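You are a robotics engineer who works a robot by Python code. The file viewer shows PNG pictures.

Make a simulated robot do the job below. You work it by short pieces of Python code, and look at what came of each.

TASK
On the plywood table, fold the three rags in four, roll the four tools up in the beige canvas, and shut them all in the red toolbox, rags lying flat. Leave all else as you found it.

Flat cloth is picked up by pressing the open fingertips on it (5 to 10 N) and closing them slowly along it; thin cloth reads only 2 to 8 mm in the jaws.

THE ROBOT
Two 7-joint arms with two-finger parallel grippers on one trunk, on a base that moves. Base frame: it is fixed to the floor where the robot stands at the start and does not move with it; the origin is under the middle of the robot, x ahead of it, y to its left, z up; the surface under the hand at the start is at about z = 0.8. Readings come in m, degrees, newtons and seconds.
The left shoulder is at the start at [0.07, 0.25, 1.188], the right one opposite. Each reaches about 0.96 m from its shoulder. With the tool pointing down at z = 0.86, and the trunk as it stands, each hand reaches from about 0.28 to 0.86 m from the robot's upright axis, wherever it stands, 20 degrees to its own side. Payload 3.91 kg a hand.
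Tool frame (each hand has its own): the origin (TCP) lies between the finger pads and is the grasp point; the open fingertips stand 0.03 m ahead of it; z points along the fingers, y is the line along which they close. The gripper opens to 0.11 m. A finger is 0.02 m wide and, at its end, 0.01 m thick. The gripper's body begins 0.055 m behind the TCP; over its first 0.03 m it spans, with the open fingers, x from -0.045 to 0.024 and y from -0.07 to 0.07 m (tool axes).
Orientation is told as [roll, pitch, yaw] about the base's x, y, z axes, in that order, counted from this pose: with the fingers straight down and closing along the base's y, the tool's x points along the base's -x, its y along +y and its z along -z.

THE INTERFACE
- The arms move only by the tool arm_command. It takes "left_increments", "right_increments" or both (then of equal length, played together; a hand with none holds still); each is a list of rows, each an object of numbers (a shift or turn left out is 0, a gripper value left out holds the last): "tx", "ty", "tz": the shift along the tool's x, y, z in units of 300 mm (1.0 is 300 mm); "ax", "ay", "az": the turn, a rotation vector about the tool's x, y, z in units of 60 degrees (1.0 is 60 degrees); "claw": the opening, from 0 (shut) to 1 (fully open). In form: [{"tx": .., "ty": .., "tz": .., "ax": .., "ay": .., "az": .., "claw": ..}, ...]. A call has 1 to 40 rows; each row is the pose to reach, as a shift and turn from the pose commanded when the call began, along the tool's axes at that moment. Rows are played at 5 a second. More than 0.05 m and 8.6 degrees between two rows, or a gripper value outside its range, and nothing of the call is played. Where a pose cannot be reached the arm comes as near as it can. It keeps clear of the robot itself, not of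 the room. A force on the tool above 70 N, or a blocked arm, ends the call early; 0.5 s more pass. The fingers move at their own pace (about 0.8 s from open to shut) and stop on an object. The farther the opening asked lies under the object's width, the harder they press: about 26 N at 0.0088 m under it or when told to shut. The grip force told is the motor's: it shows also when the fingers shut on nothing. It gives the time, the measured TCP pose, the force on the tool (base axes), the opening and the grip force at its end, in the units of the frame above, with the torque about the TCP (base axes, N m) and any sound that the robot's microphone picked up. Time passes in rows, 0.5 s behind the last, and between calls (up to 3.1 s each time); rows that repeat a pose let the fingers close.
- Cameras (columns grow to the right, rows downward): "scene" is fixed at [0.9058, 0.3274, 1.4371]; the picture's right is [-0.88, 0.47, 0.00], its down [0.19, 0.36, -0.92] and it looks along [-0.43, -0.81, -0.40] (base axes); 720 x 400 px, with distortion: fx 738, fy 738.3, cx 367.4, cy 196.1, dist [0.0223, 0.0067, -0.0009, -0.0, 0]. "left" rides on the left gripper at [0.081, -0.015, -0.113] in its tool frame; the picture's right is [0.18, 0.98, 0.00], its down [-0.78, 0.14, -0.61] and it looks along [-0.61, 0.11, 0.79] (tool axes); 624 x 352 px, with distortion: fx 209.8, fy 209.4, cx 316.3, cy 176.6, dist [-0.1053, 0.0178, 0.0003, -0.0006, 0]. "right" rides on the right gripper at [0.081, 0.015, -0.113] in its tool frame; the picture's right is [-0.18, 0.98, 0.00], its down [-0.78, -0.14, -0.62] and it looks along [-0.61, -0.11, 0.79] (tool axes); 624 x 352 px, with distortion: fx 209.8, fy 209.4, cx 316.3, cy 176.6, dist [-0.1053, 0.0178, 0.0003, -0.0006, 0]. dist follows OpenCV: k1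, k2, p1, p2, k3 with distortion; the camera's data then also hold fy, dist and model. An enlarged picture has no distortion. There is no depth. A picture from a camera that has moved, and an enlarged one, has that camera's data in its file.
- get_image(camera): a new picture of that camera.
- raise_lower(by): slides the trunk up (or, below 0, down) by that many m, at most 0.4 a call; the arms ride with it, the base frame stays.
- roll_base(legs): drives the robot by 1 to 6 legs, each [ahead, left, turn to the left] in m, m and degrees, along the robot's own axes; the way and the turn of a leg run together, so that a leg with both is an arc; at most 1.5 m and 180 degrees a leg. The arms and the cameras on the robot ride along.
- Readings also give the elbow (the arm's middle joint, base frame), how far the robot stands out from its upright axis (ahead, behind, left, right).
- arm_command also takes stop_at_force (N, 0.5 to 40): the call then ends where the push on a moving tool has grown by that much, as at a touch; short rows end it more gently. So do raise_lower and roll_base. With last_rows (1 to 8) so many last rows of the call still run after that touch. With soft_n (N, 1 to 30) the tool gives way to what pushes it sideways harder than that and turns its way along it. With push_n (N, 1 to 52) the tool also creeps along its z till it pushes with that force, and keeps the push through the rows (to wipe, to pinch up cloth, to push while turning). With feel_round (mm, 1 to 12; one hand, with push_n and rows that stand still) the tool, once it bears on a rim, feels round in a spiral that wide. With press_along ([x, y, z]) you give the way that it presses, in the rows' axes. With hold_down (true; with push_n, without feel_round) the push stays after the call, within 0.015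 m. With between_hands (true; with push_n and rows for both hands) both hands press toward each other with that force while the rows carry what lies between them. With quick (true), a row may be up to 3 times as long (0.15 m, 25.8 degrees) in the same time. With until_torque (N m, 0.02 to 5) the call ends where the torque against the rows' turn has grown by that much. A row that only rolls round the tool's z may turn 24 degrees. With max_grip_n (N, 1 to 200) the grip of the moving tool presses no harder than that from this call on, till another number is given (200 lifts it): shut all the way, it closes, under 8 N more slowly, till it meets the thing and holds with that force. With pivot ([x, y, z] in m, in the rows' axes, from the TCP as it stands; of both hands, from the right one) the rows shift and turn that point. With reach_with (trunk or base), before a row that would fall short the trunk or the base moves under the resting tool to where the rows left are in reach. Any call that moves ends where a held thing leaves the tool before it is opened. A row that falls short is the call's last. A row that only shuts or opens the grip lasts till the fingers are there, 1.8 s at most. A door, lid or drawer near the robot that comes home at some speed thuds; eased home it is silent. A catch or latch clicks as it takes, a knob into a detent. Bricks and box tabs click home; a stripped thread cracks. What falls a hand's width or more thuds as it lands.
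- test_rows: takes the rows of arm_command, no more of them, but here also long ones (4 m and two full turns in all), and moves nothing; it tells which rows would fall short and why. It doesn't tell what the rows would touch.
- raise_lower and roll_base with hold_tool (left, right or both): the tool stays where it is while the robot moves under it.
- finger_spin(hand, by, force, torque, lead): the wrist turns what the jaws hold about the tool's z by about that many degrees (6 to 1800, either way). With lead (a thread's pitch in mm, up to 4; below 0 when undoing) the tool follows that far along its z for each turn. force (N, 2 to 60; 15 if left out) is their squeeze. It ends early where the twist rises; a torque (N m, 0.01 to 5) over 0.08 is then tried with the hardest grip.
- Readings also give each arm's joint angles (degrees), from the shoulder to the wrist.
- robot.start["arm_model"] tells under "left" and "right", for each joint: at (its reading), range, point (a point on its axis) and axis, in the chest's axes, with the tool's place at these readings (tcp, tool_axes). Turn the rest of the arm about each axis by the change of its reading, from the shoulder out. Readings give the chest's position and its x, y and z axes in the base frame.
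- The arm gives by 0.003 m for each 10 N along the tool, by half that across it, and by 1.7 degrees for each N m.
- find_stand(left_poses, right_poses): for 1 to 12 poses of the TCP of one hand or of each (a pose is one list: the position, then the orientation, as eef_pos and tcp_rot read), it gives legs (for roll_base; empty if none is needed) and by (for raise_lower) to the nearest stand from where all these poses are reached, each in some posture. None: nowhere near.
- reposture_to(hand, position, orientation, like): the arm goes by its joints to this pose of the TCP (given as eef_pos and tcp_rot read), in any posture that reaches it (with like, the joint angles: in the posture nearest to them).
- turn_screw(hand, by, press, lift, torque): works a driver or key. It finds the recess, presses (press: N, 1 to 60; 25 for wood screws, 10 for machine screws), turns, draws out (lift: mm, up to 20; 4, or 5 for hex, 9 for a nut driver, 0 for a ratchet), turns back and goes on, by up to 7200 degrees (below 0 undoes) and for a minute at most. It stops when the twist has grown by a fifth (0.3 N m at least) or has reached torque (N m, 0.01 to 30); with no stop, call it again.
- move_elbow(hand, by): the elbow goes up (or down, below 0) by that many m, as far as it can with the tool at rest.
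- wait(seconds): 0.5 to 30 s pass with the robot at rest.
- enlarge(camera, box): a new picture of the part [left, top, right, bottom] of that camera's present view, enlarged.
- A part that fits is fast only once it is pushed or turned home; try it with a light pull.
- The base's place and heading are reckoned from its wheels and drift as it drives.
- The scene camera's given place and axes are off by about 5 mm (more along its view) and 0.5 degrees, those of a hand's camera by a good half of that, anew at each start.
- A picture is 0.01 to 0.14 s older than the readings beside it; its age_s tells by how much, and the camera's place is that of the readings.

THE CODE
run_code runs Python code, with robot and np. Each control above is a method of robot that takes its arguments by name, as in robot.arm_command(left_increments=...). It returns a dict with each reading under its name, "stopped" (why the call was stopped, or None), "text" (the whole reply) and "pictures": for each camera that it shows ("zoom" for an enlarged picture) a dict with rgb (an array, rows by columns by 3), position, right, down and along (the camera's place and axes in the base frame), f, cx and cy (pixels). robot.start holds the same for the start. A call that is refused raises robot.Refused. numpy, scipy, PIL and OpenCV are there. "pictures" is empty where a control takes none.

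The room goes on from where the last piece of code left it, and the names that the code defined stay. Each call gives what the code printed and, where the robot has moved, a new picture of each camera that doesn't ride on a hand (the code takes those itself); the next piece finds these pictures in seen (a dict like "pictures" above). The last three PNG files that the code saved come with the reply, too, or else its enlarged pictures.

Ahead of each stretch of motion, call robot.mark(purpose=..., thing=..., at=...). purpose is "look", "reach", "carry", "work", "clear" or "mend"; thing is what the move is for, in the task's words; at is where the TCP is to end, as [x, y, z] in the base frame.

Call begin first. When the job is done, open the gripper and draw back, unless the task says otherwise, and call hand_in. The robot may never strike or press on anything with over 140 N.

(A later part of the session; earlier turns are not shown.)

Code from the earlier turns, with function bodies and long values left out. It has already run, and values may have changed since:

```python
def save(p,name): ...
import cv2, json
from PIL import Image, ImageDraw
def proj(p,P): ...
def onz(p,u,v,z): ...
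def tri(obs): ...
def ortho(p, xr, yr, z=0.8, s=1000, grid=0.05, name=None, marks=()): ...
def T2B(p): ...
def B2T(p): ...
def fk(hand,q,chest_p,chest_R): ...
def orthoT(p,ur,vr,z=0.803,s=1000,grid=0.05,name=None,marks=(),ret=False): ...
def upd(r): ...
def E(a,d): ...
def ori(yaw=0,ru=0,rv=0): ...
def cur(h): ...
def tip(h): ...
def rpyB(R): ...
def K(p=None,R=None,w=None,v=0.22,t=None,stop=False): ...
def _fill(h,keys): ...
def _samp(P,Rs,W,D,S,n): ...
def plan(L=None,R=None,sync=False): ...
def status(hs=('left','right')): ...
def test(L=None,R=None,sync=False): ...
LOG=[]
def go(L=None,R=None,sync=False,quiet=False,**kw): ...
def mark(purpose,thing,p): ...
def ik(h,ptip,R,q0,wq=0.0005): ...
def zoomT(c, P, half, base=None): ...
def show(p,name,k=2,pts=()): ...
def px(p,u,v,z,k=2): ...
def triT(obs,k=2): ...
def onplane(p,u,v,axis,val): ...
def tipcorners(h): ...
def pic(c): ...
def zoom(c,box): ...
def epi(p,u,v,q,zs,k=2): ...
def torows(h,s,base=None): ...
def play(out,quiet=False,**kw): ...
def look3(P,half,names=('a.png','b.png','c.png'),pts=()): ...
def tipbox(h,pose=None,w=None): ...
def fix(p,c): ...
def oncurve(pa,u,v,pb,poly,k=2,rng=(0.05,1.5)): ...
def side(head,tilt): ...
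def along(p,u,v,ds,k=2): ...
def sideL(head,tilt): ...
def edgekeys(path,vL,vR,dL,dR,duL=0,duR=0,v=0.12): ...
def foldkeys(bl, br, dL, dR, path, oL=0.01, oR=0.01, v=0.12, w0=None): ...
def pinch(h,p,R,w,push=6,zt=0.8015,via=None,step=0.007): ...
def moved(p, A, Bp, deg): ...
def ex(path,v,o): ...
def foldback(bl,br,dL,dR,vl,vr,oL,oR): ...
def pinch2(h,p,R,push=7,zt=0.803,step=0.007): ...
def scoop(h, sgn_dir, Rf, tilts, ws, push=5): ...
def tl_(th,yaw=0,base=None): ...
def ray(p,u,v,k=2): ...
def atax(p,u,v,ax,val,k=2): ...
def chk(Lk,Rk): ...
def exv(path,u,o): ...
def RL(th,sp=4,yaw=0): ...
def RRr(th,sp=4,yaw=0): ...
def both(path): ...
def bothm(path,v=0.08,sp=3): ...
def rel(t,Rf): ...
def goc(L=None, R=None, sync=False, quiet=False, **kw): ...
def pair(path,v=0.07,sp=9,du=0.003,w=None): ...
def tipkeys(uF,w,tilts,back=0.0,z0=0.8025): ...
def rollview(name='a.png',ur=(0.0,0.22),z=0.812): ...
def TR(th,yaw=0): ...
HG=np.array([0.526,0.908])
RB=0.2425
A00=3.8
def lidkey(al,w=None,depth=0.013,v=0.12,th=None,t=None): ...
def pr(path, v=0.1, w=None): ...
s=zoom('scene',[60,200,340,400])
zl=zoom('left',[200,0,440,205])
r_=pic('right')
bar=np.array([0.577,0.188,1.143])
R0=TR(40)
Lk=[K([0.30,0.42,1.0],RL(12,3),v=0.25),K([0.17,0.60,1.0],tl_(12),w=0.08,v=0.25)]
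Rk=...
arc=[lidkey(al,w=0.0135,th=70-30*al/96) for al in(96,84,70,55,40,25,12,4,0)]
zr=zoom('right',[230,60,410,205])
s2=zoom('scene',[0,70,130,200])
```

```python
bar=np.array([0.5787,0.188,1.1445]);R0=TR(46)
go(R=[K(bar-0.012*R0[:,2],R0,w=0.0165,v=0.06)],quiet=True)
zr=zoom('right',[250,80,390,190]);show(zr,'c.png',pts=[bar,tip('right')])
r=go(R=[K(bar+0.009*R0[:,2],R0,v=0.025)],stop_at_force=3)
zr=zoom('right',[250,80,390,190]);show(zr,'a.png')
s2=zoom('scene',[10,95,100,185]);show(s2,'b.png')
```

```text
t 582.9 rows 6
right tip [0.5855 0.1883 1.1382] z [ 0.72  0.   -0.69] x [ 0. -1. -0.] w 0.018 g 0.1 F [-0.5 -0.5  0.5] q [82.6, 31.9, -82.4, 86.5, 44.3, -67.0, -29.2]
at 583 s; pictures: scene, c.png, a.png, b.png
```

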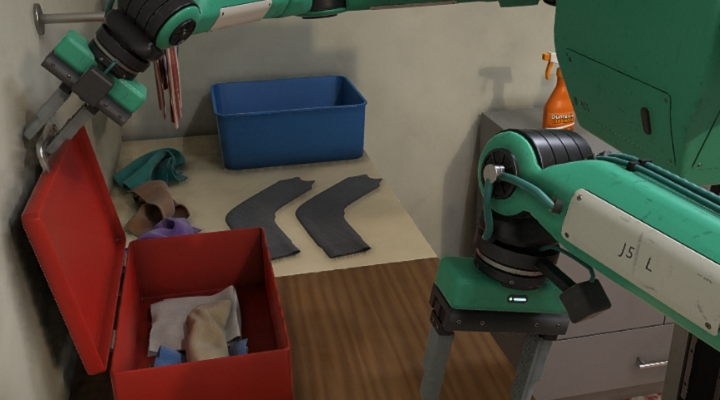

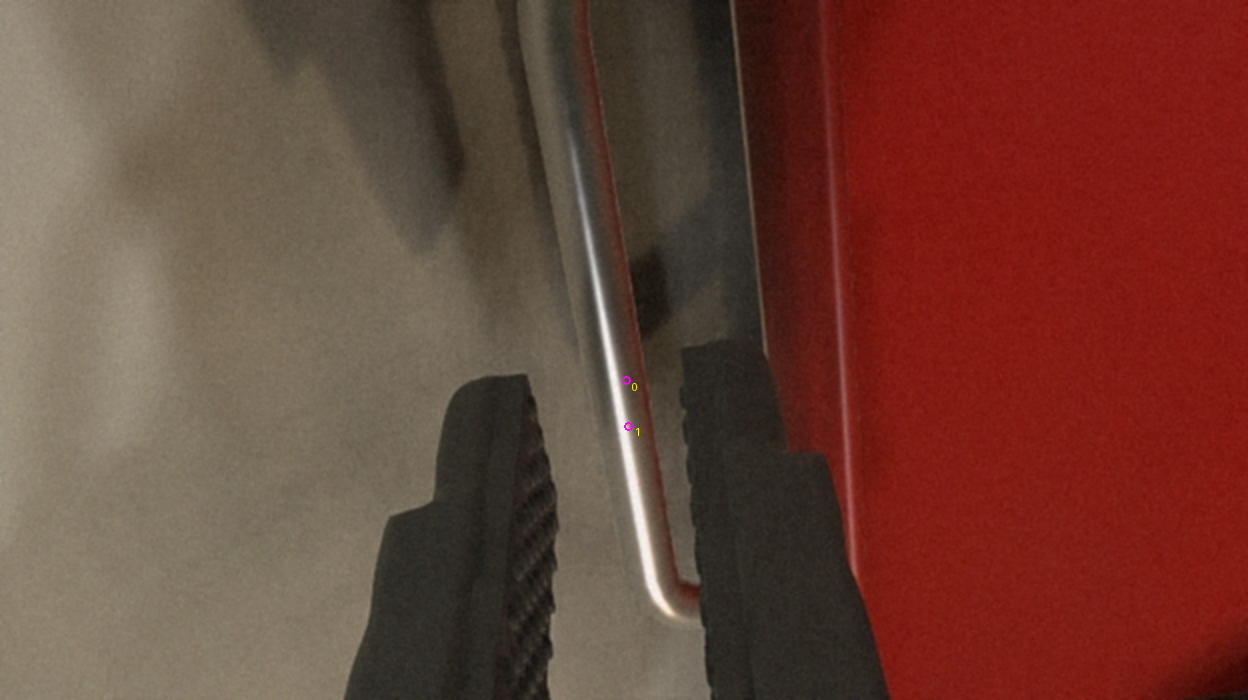

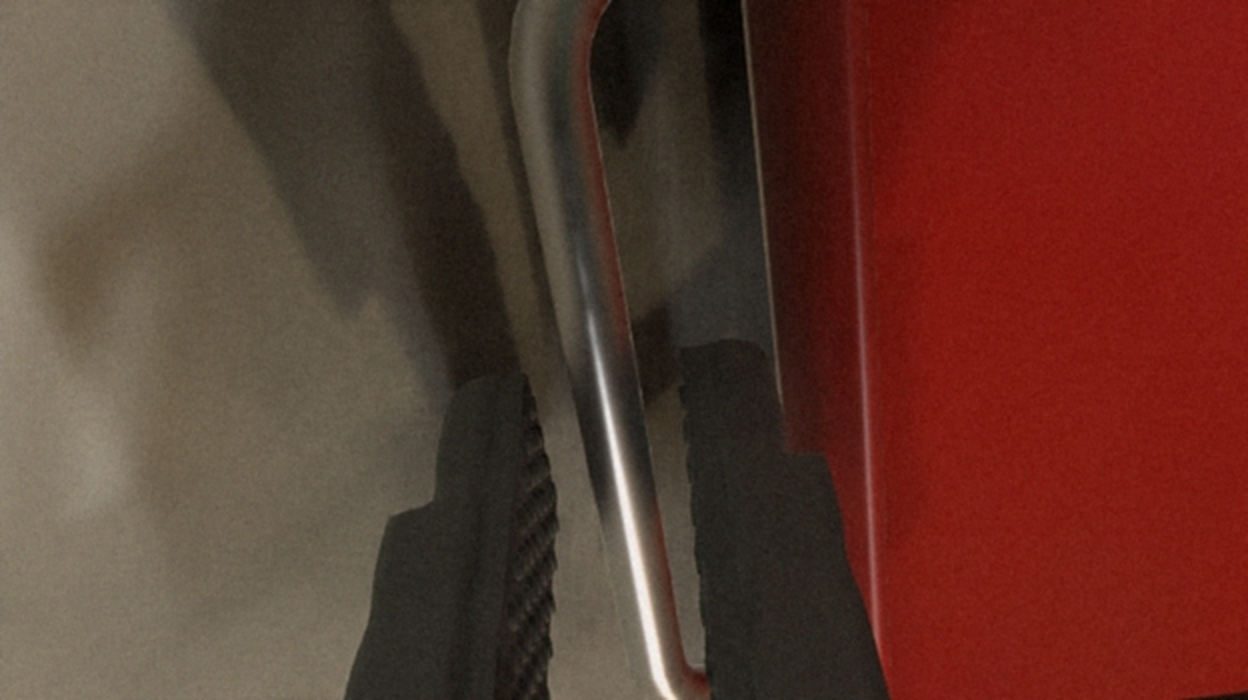

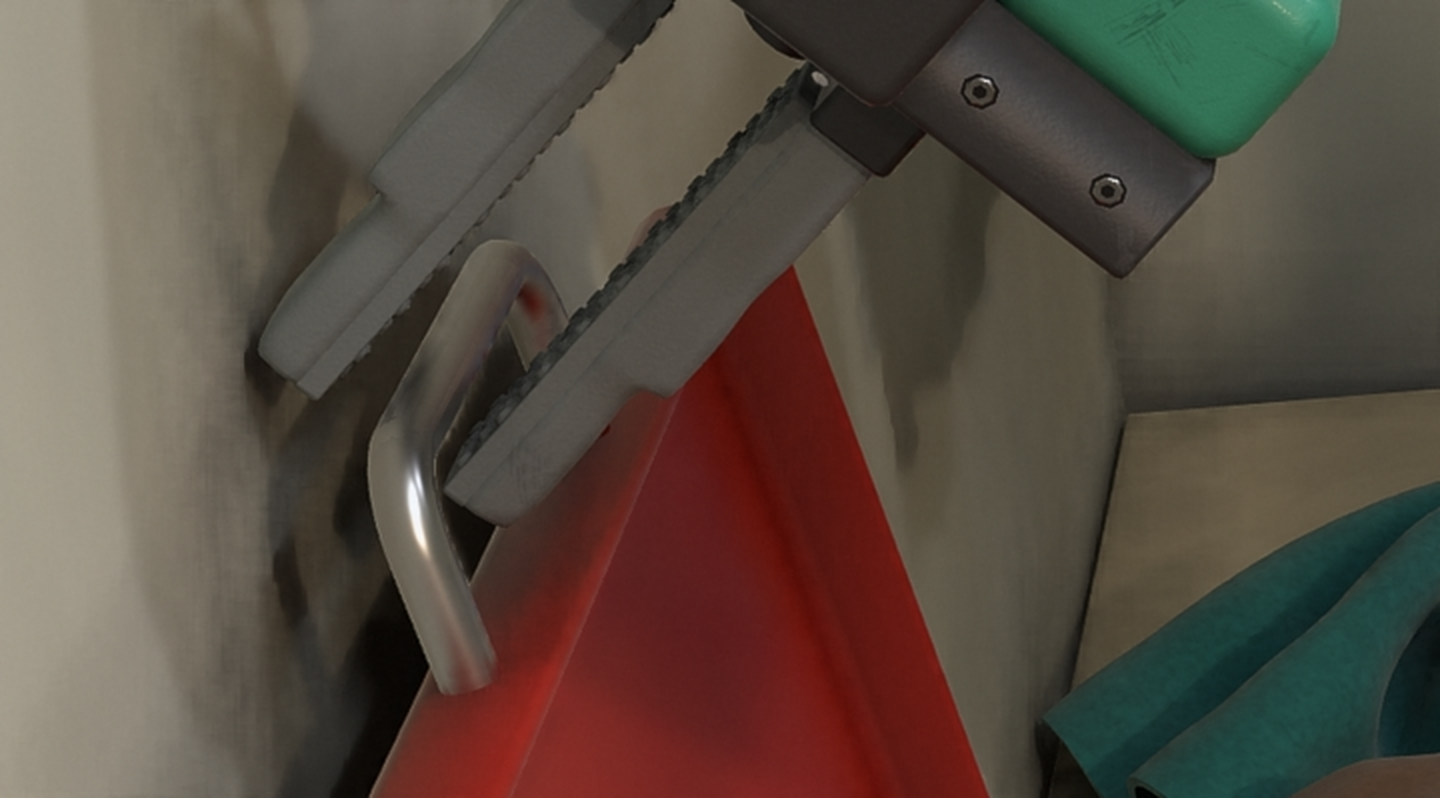

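```python
mark('work','toolbox lid',[0.296,0.188,0.92])
arc=[lidkey(98.3,w=0.0125,depth=0.0095,th=46,t=0.5),lidkey(92,depth=0.0125,th=42,v=0.06),lidkey(83,depth=0.014,th=41,v=0.1)]+[lidkey(al,depth=0.014,v=0.14) for al in(70,56,42,28)]+[lidkey(15,depth=0.014,v=0.1),lidkey(6,depth=0.014,v=0.06),lidkey(2,depth=0.014,v=0.035),lidkey(0,depth=0.014,v=0.02)]
test(R=arc)
r=go(R=arc)
s=pic('scene');show(s,'a.png');zr=zoom('right',[200,20,440,205]);show(zr,'b.png');l=pic('left');show(l,'c.png')
```

```text
31 rows: every row is in reach
t 589.6 rows 31
right tip [0.296  0.189  0.9203] z [ 0.94 -0.   -0.35] x [ 0. -1.  0.] w 0.0132 g 0.6 F [-0.6 -0.5 -1.6] q [51.2, 42.9, -105.9, 121.2, -29.1, -84.2, 16.0]
at 590 s; pictures: scene, a.png, b.png, c.png
```

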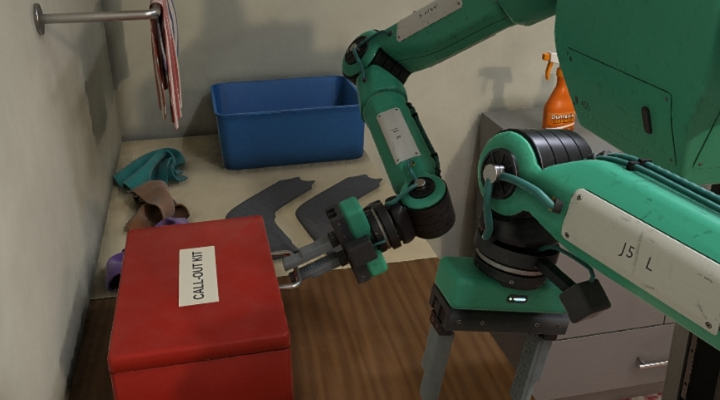

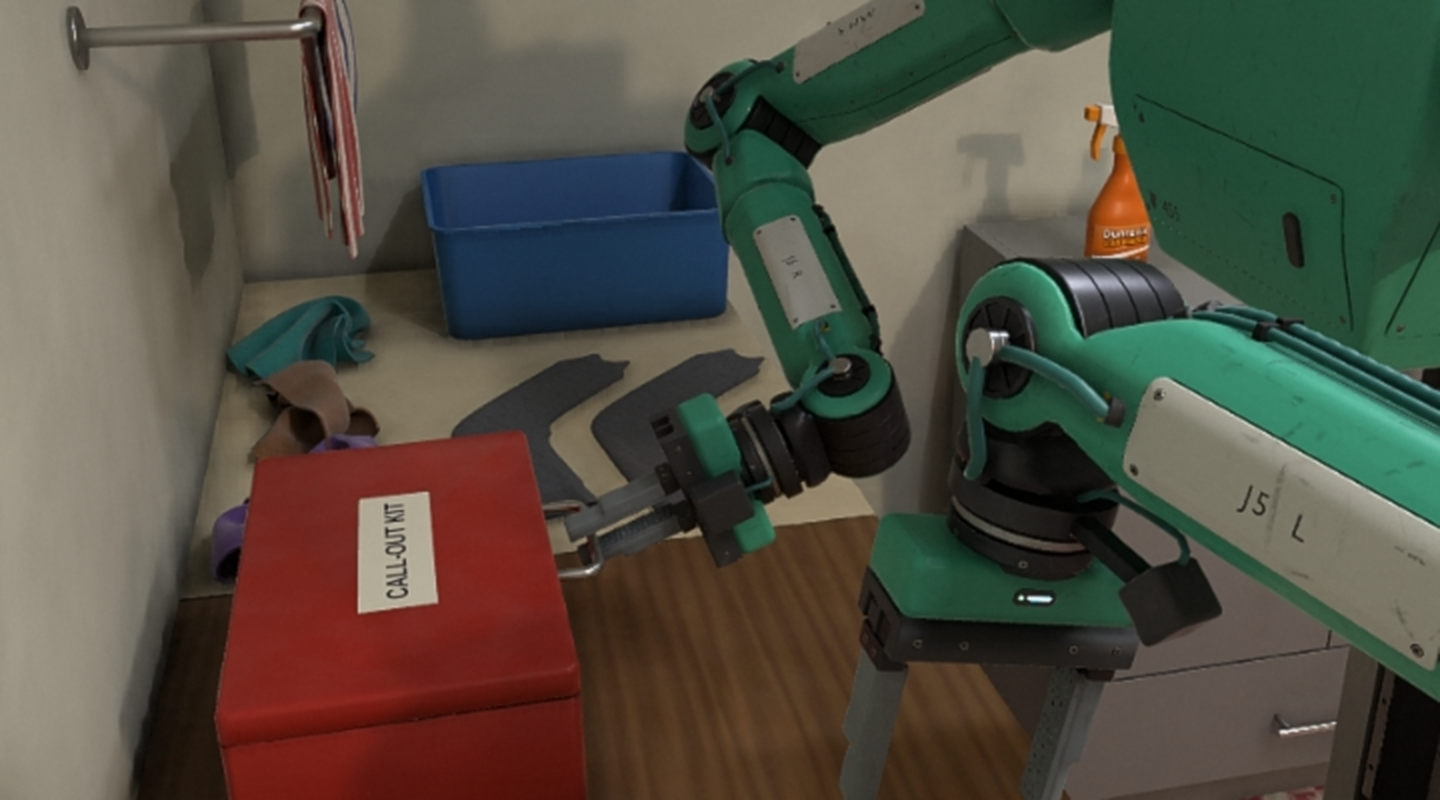

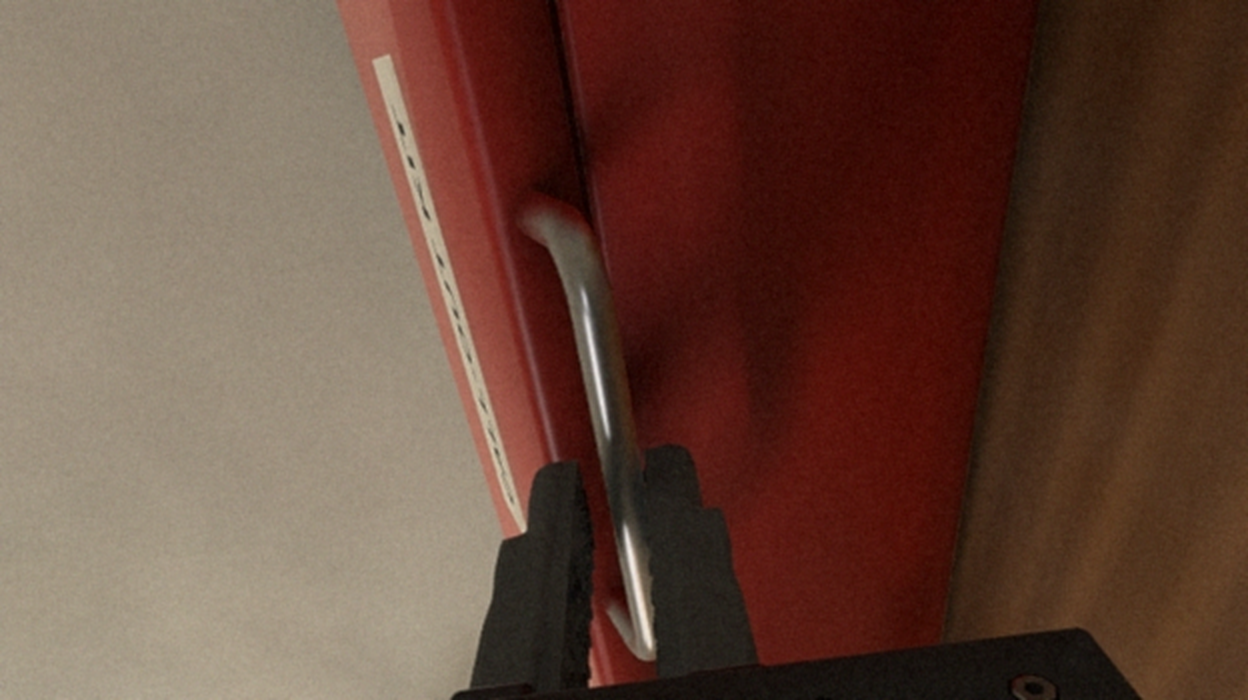

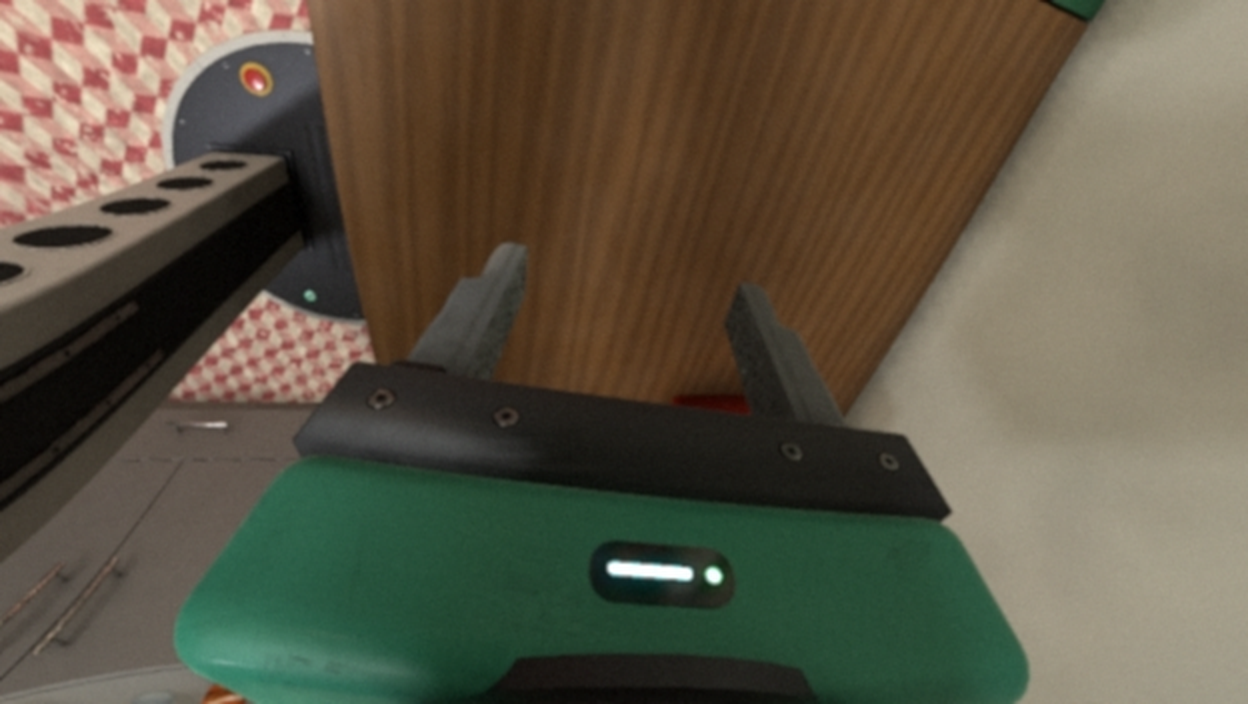

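```python
mark('clear','toolbox lid handle',[0.17,0.17,0.98])
p0=tip('right')
Rk=[K(p0+[0,0,-0.002],TR(70),w=0.018,t=0.5),K(p0+[-0.004,0,-0.002],TR(70),w=0.03,t=0.5),K([0.24,0.188,0.936],TR(68),w=0.045,v=0.1),K([0.17,0.17,0.965],TR(52),w=0.08,v=0.15)]
test(R=Rk)
r=go(R=Rk)
s=zoom('scene',[60,190,340,400]);show(s,'a.png');r_=pic('right');show(r_,'b.png');s3=zoom('scene',[90,320,310,400]);show(s3,'c.png')
```

```text
12 rows: every row is in reach
t 592.5 rows 12
right tip [0.1705 0.1699 0.9631] z [ 0.79 -0.   -0.61] x [-0. -1. -0.] w 0.0803 g 0.1 F [-0.2 -0.7  0.1] q [49.6, 49.8, -105.8, 144.0, -15.0, -95.3, 8.8]
at 593 s; pictures: scene, a.png, b.png, c.png
```

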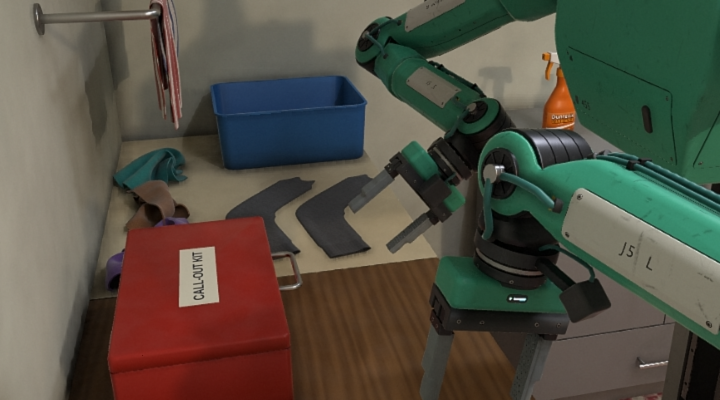

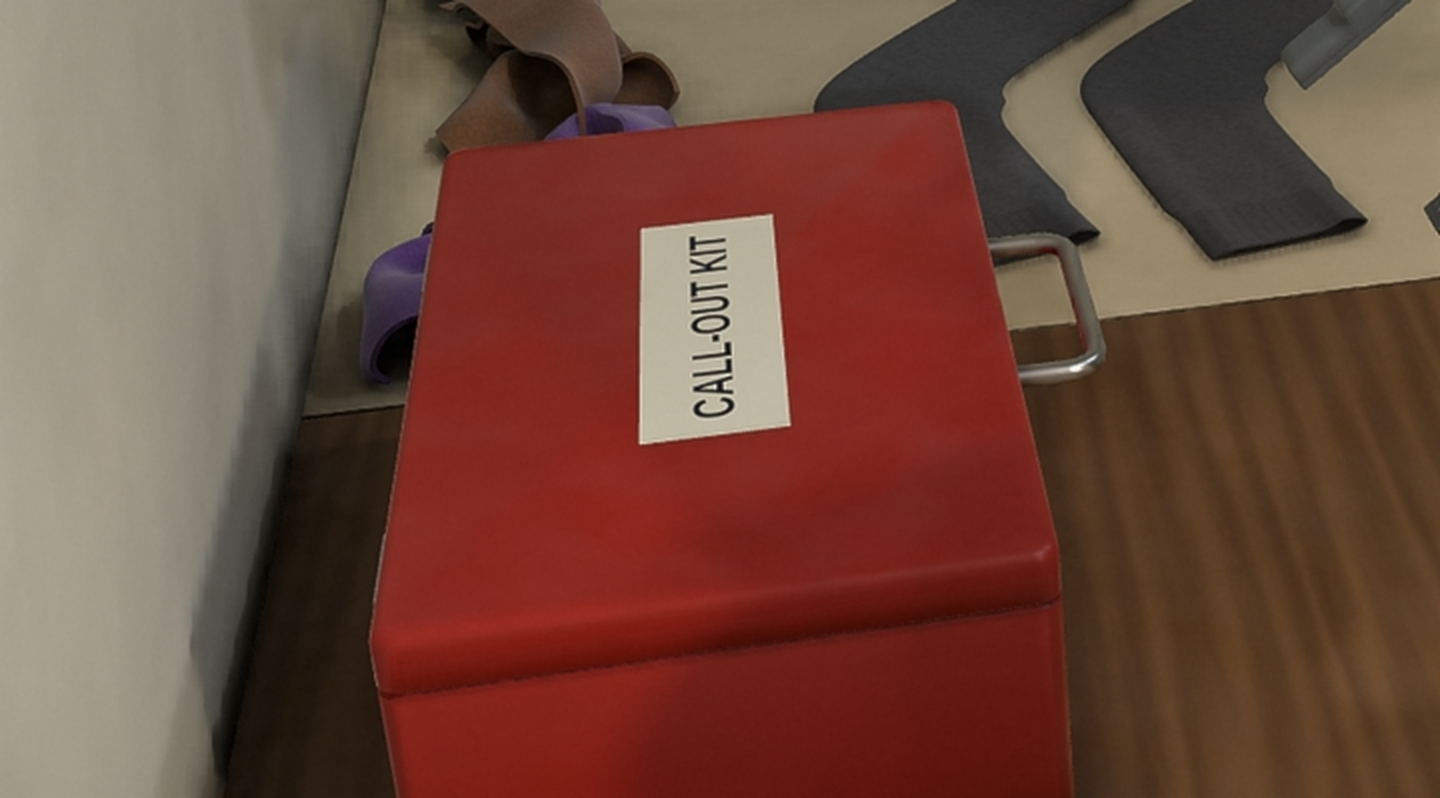

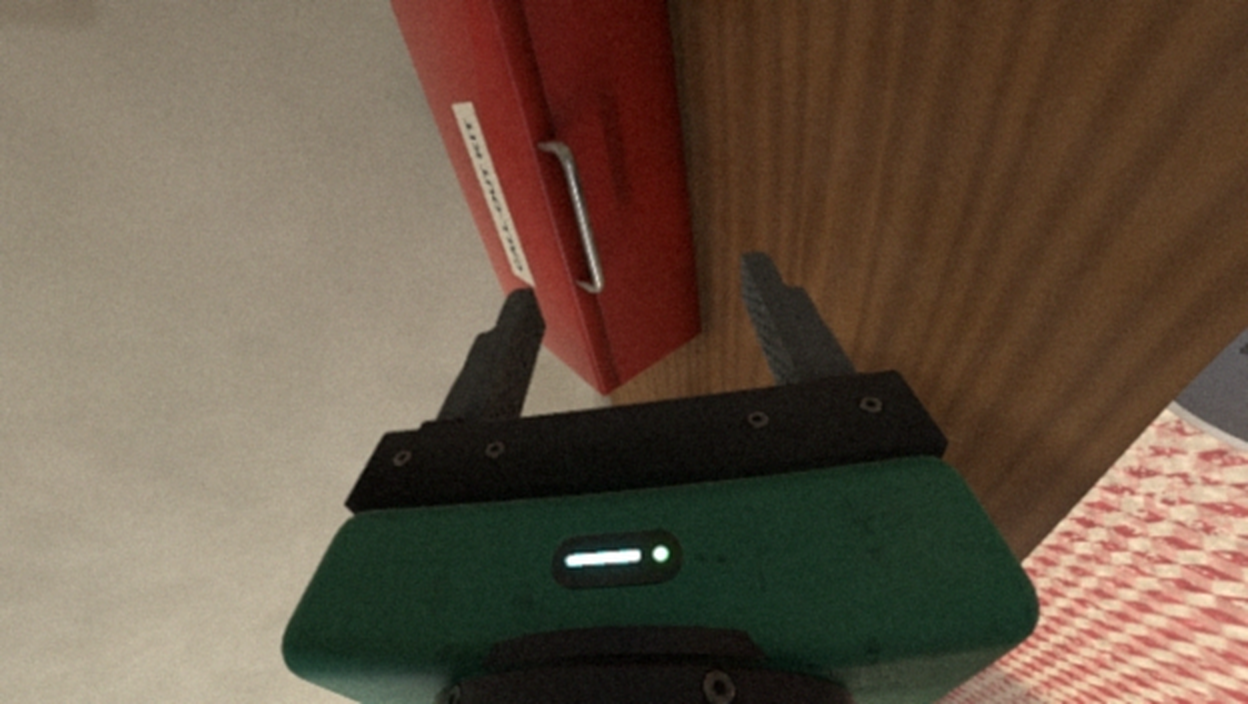

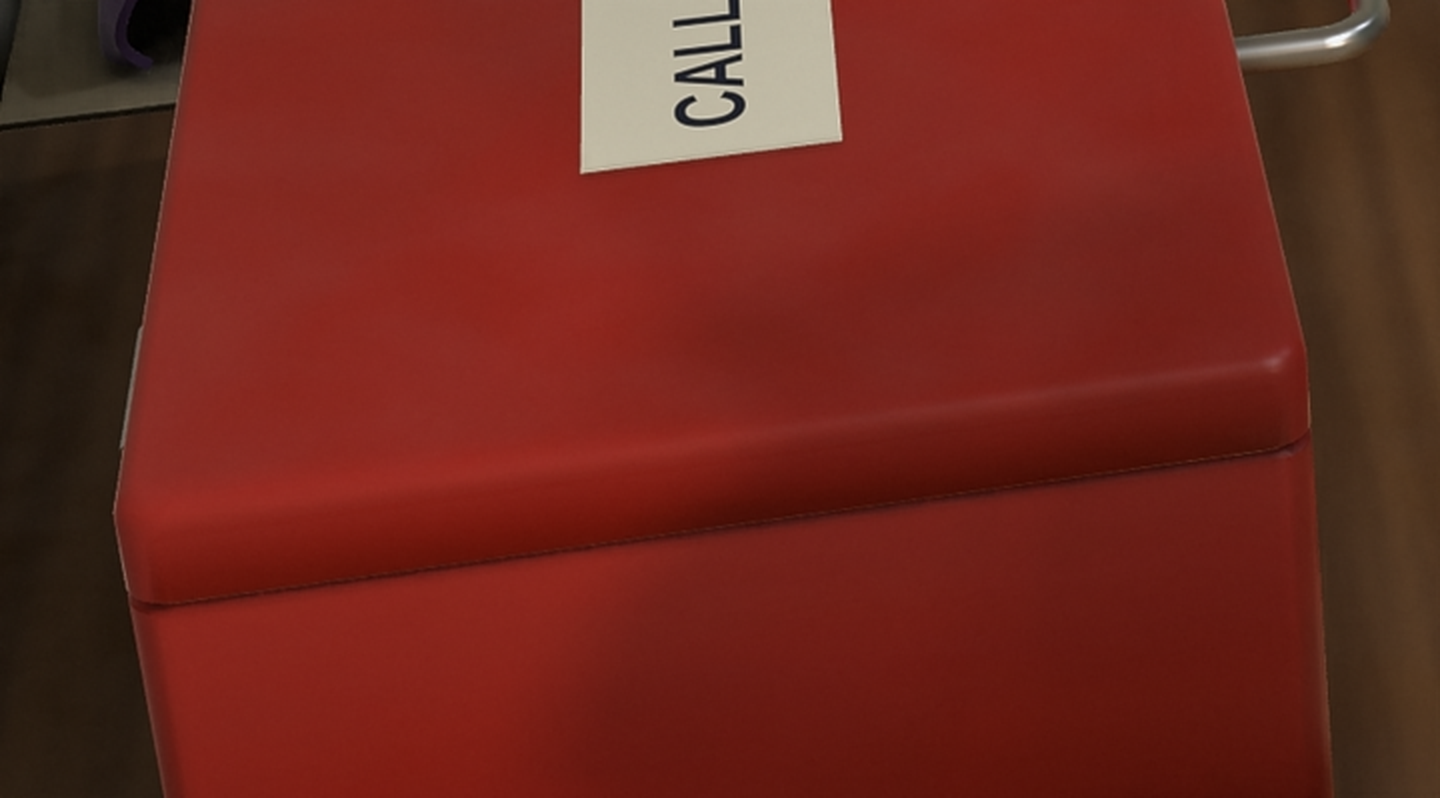

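```python
a=robot.start['pictures']['scene']['rgb'];b=pic('scene')['rgb']
Image.fromarray(np.vstack([a,b])).resize((1080,1200),Image.LANCZOS).save('a.png')
df=np.abs(cv2.GaussianBlur(a,(3,3),0).astype(int)-cv2.GaussianBlur(b,(3,3),0).astype(int)).max(2)
Image.fromarray(np.clip(df*4,0,255).astype(np.uint8)).resize((1440,800)).save('b.png')
print([l[:200] for t in LOG[-40:] for l in t.split('\n') if 'sound' in l.lower() or 'thud' in l.lower() or 'click' in l.lower()])
status()
```

```text
[]
left tip [0.1703 0.5994 0.9991] z [ 0.2  -0.   -0.98] x [0. 1. 0.] w 0.0785 g 0.0 F [ 0.1 -0.2 -0.2] q [47.9, 63.4, -65.9, 141.0, 56.2, -91.1, -17.3]
right tip [0.1705 0.1699 0.9631] z [ 0.79 -0.   -0.61] x [-0. -1. -0.] w 0.0803 g 0.1 F [-0.2 -0.7  0.1] q [49.6, 49.8, -105.8, 144.0, -15.0, -95.3, 8.8]
at 593 s; pictures: a.png, b.png
```

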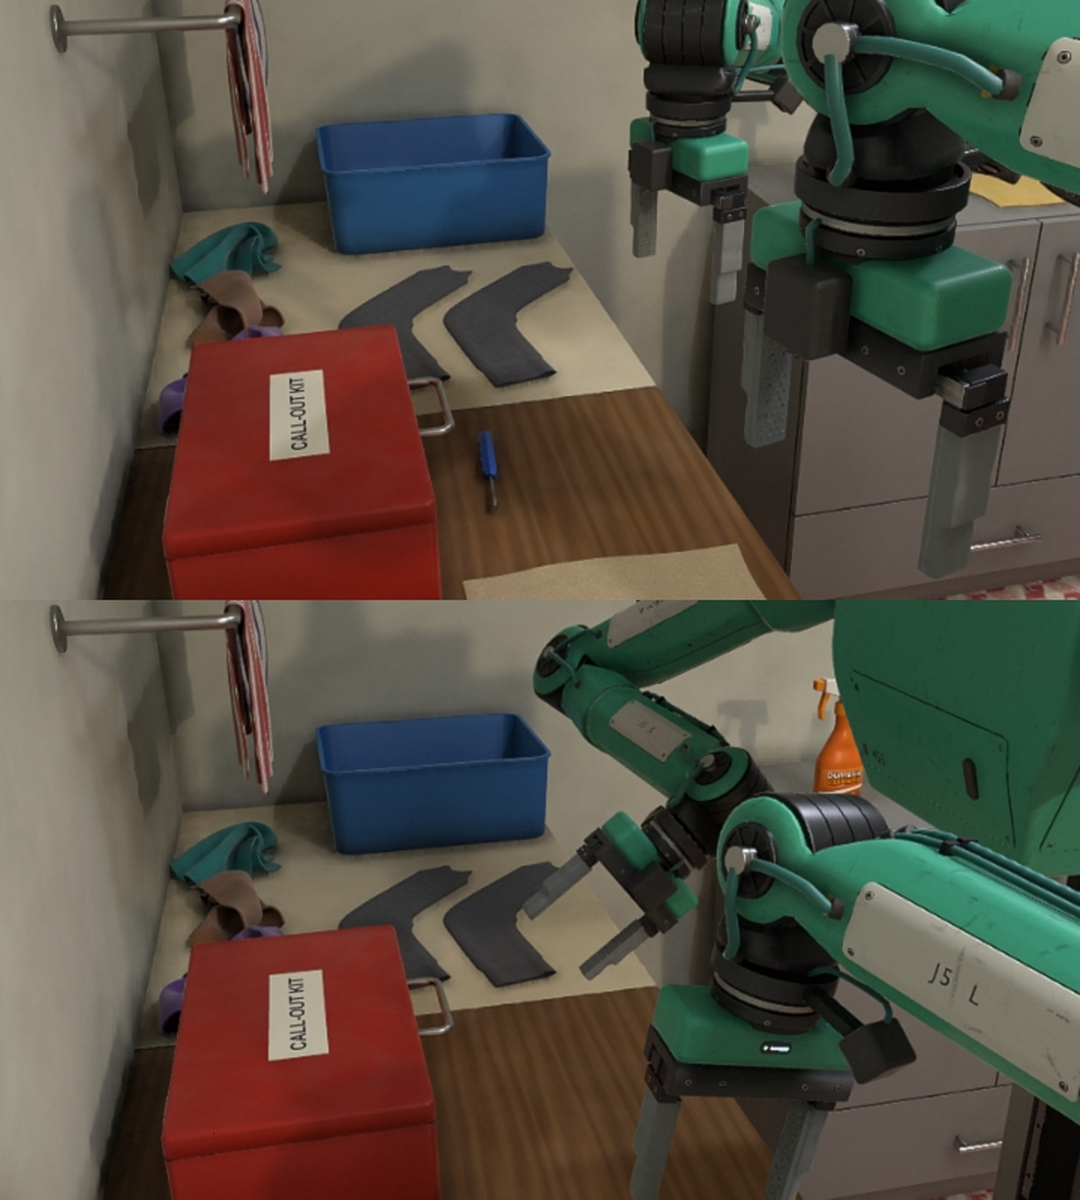

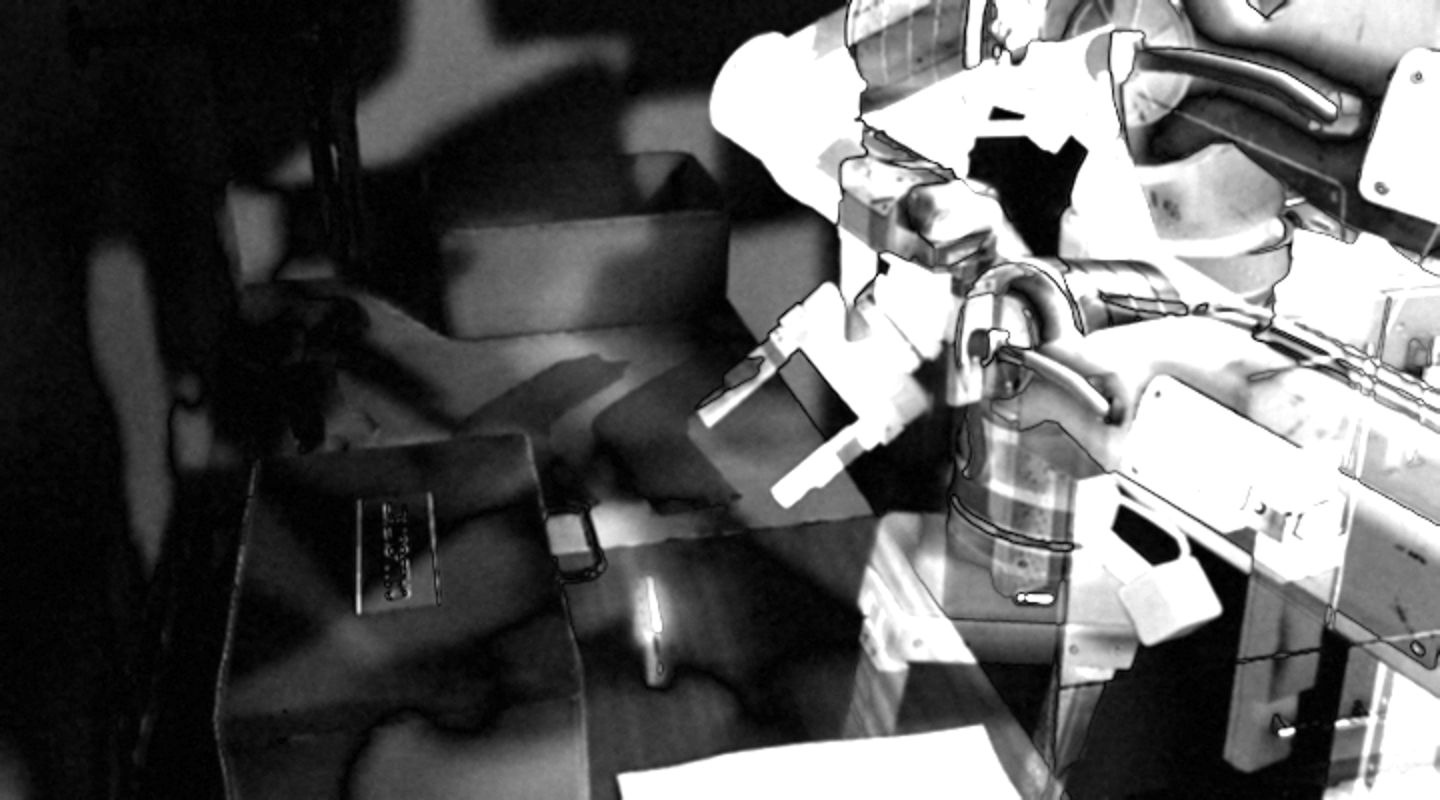

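Request:
hand_in()

```text
Handed in.
```

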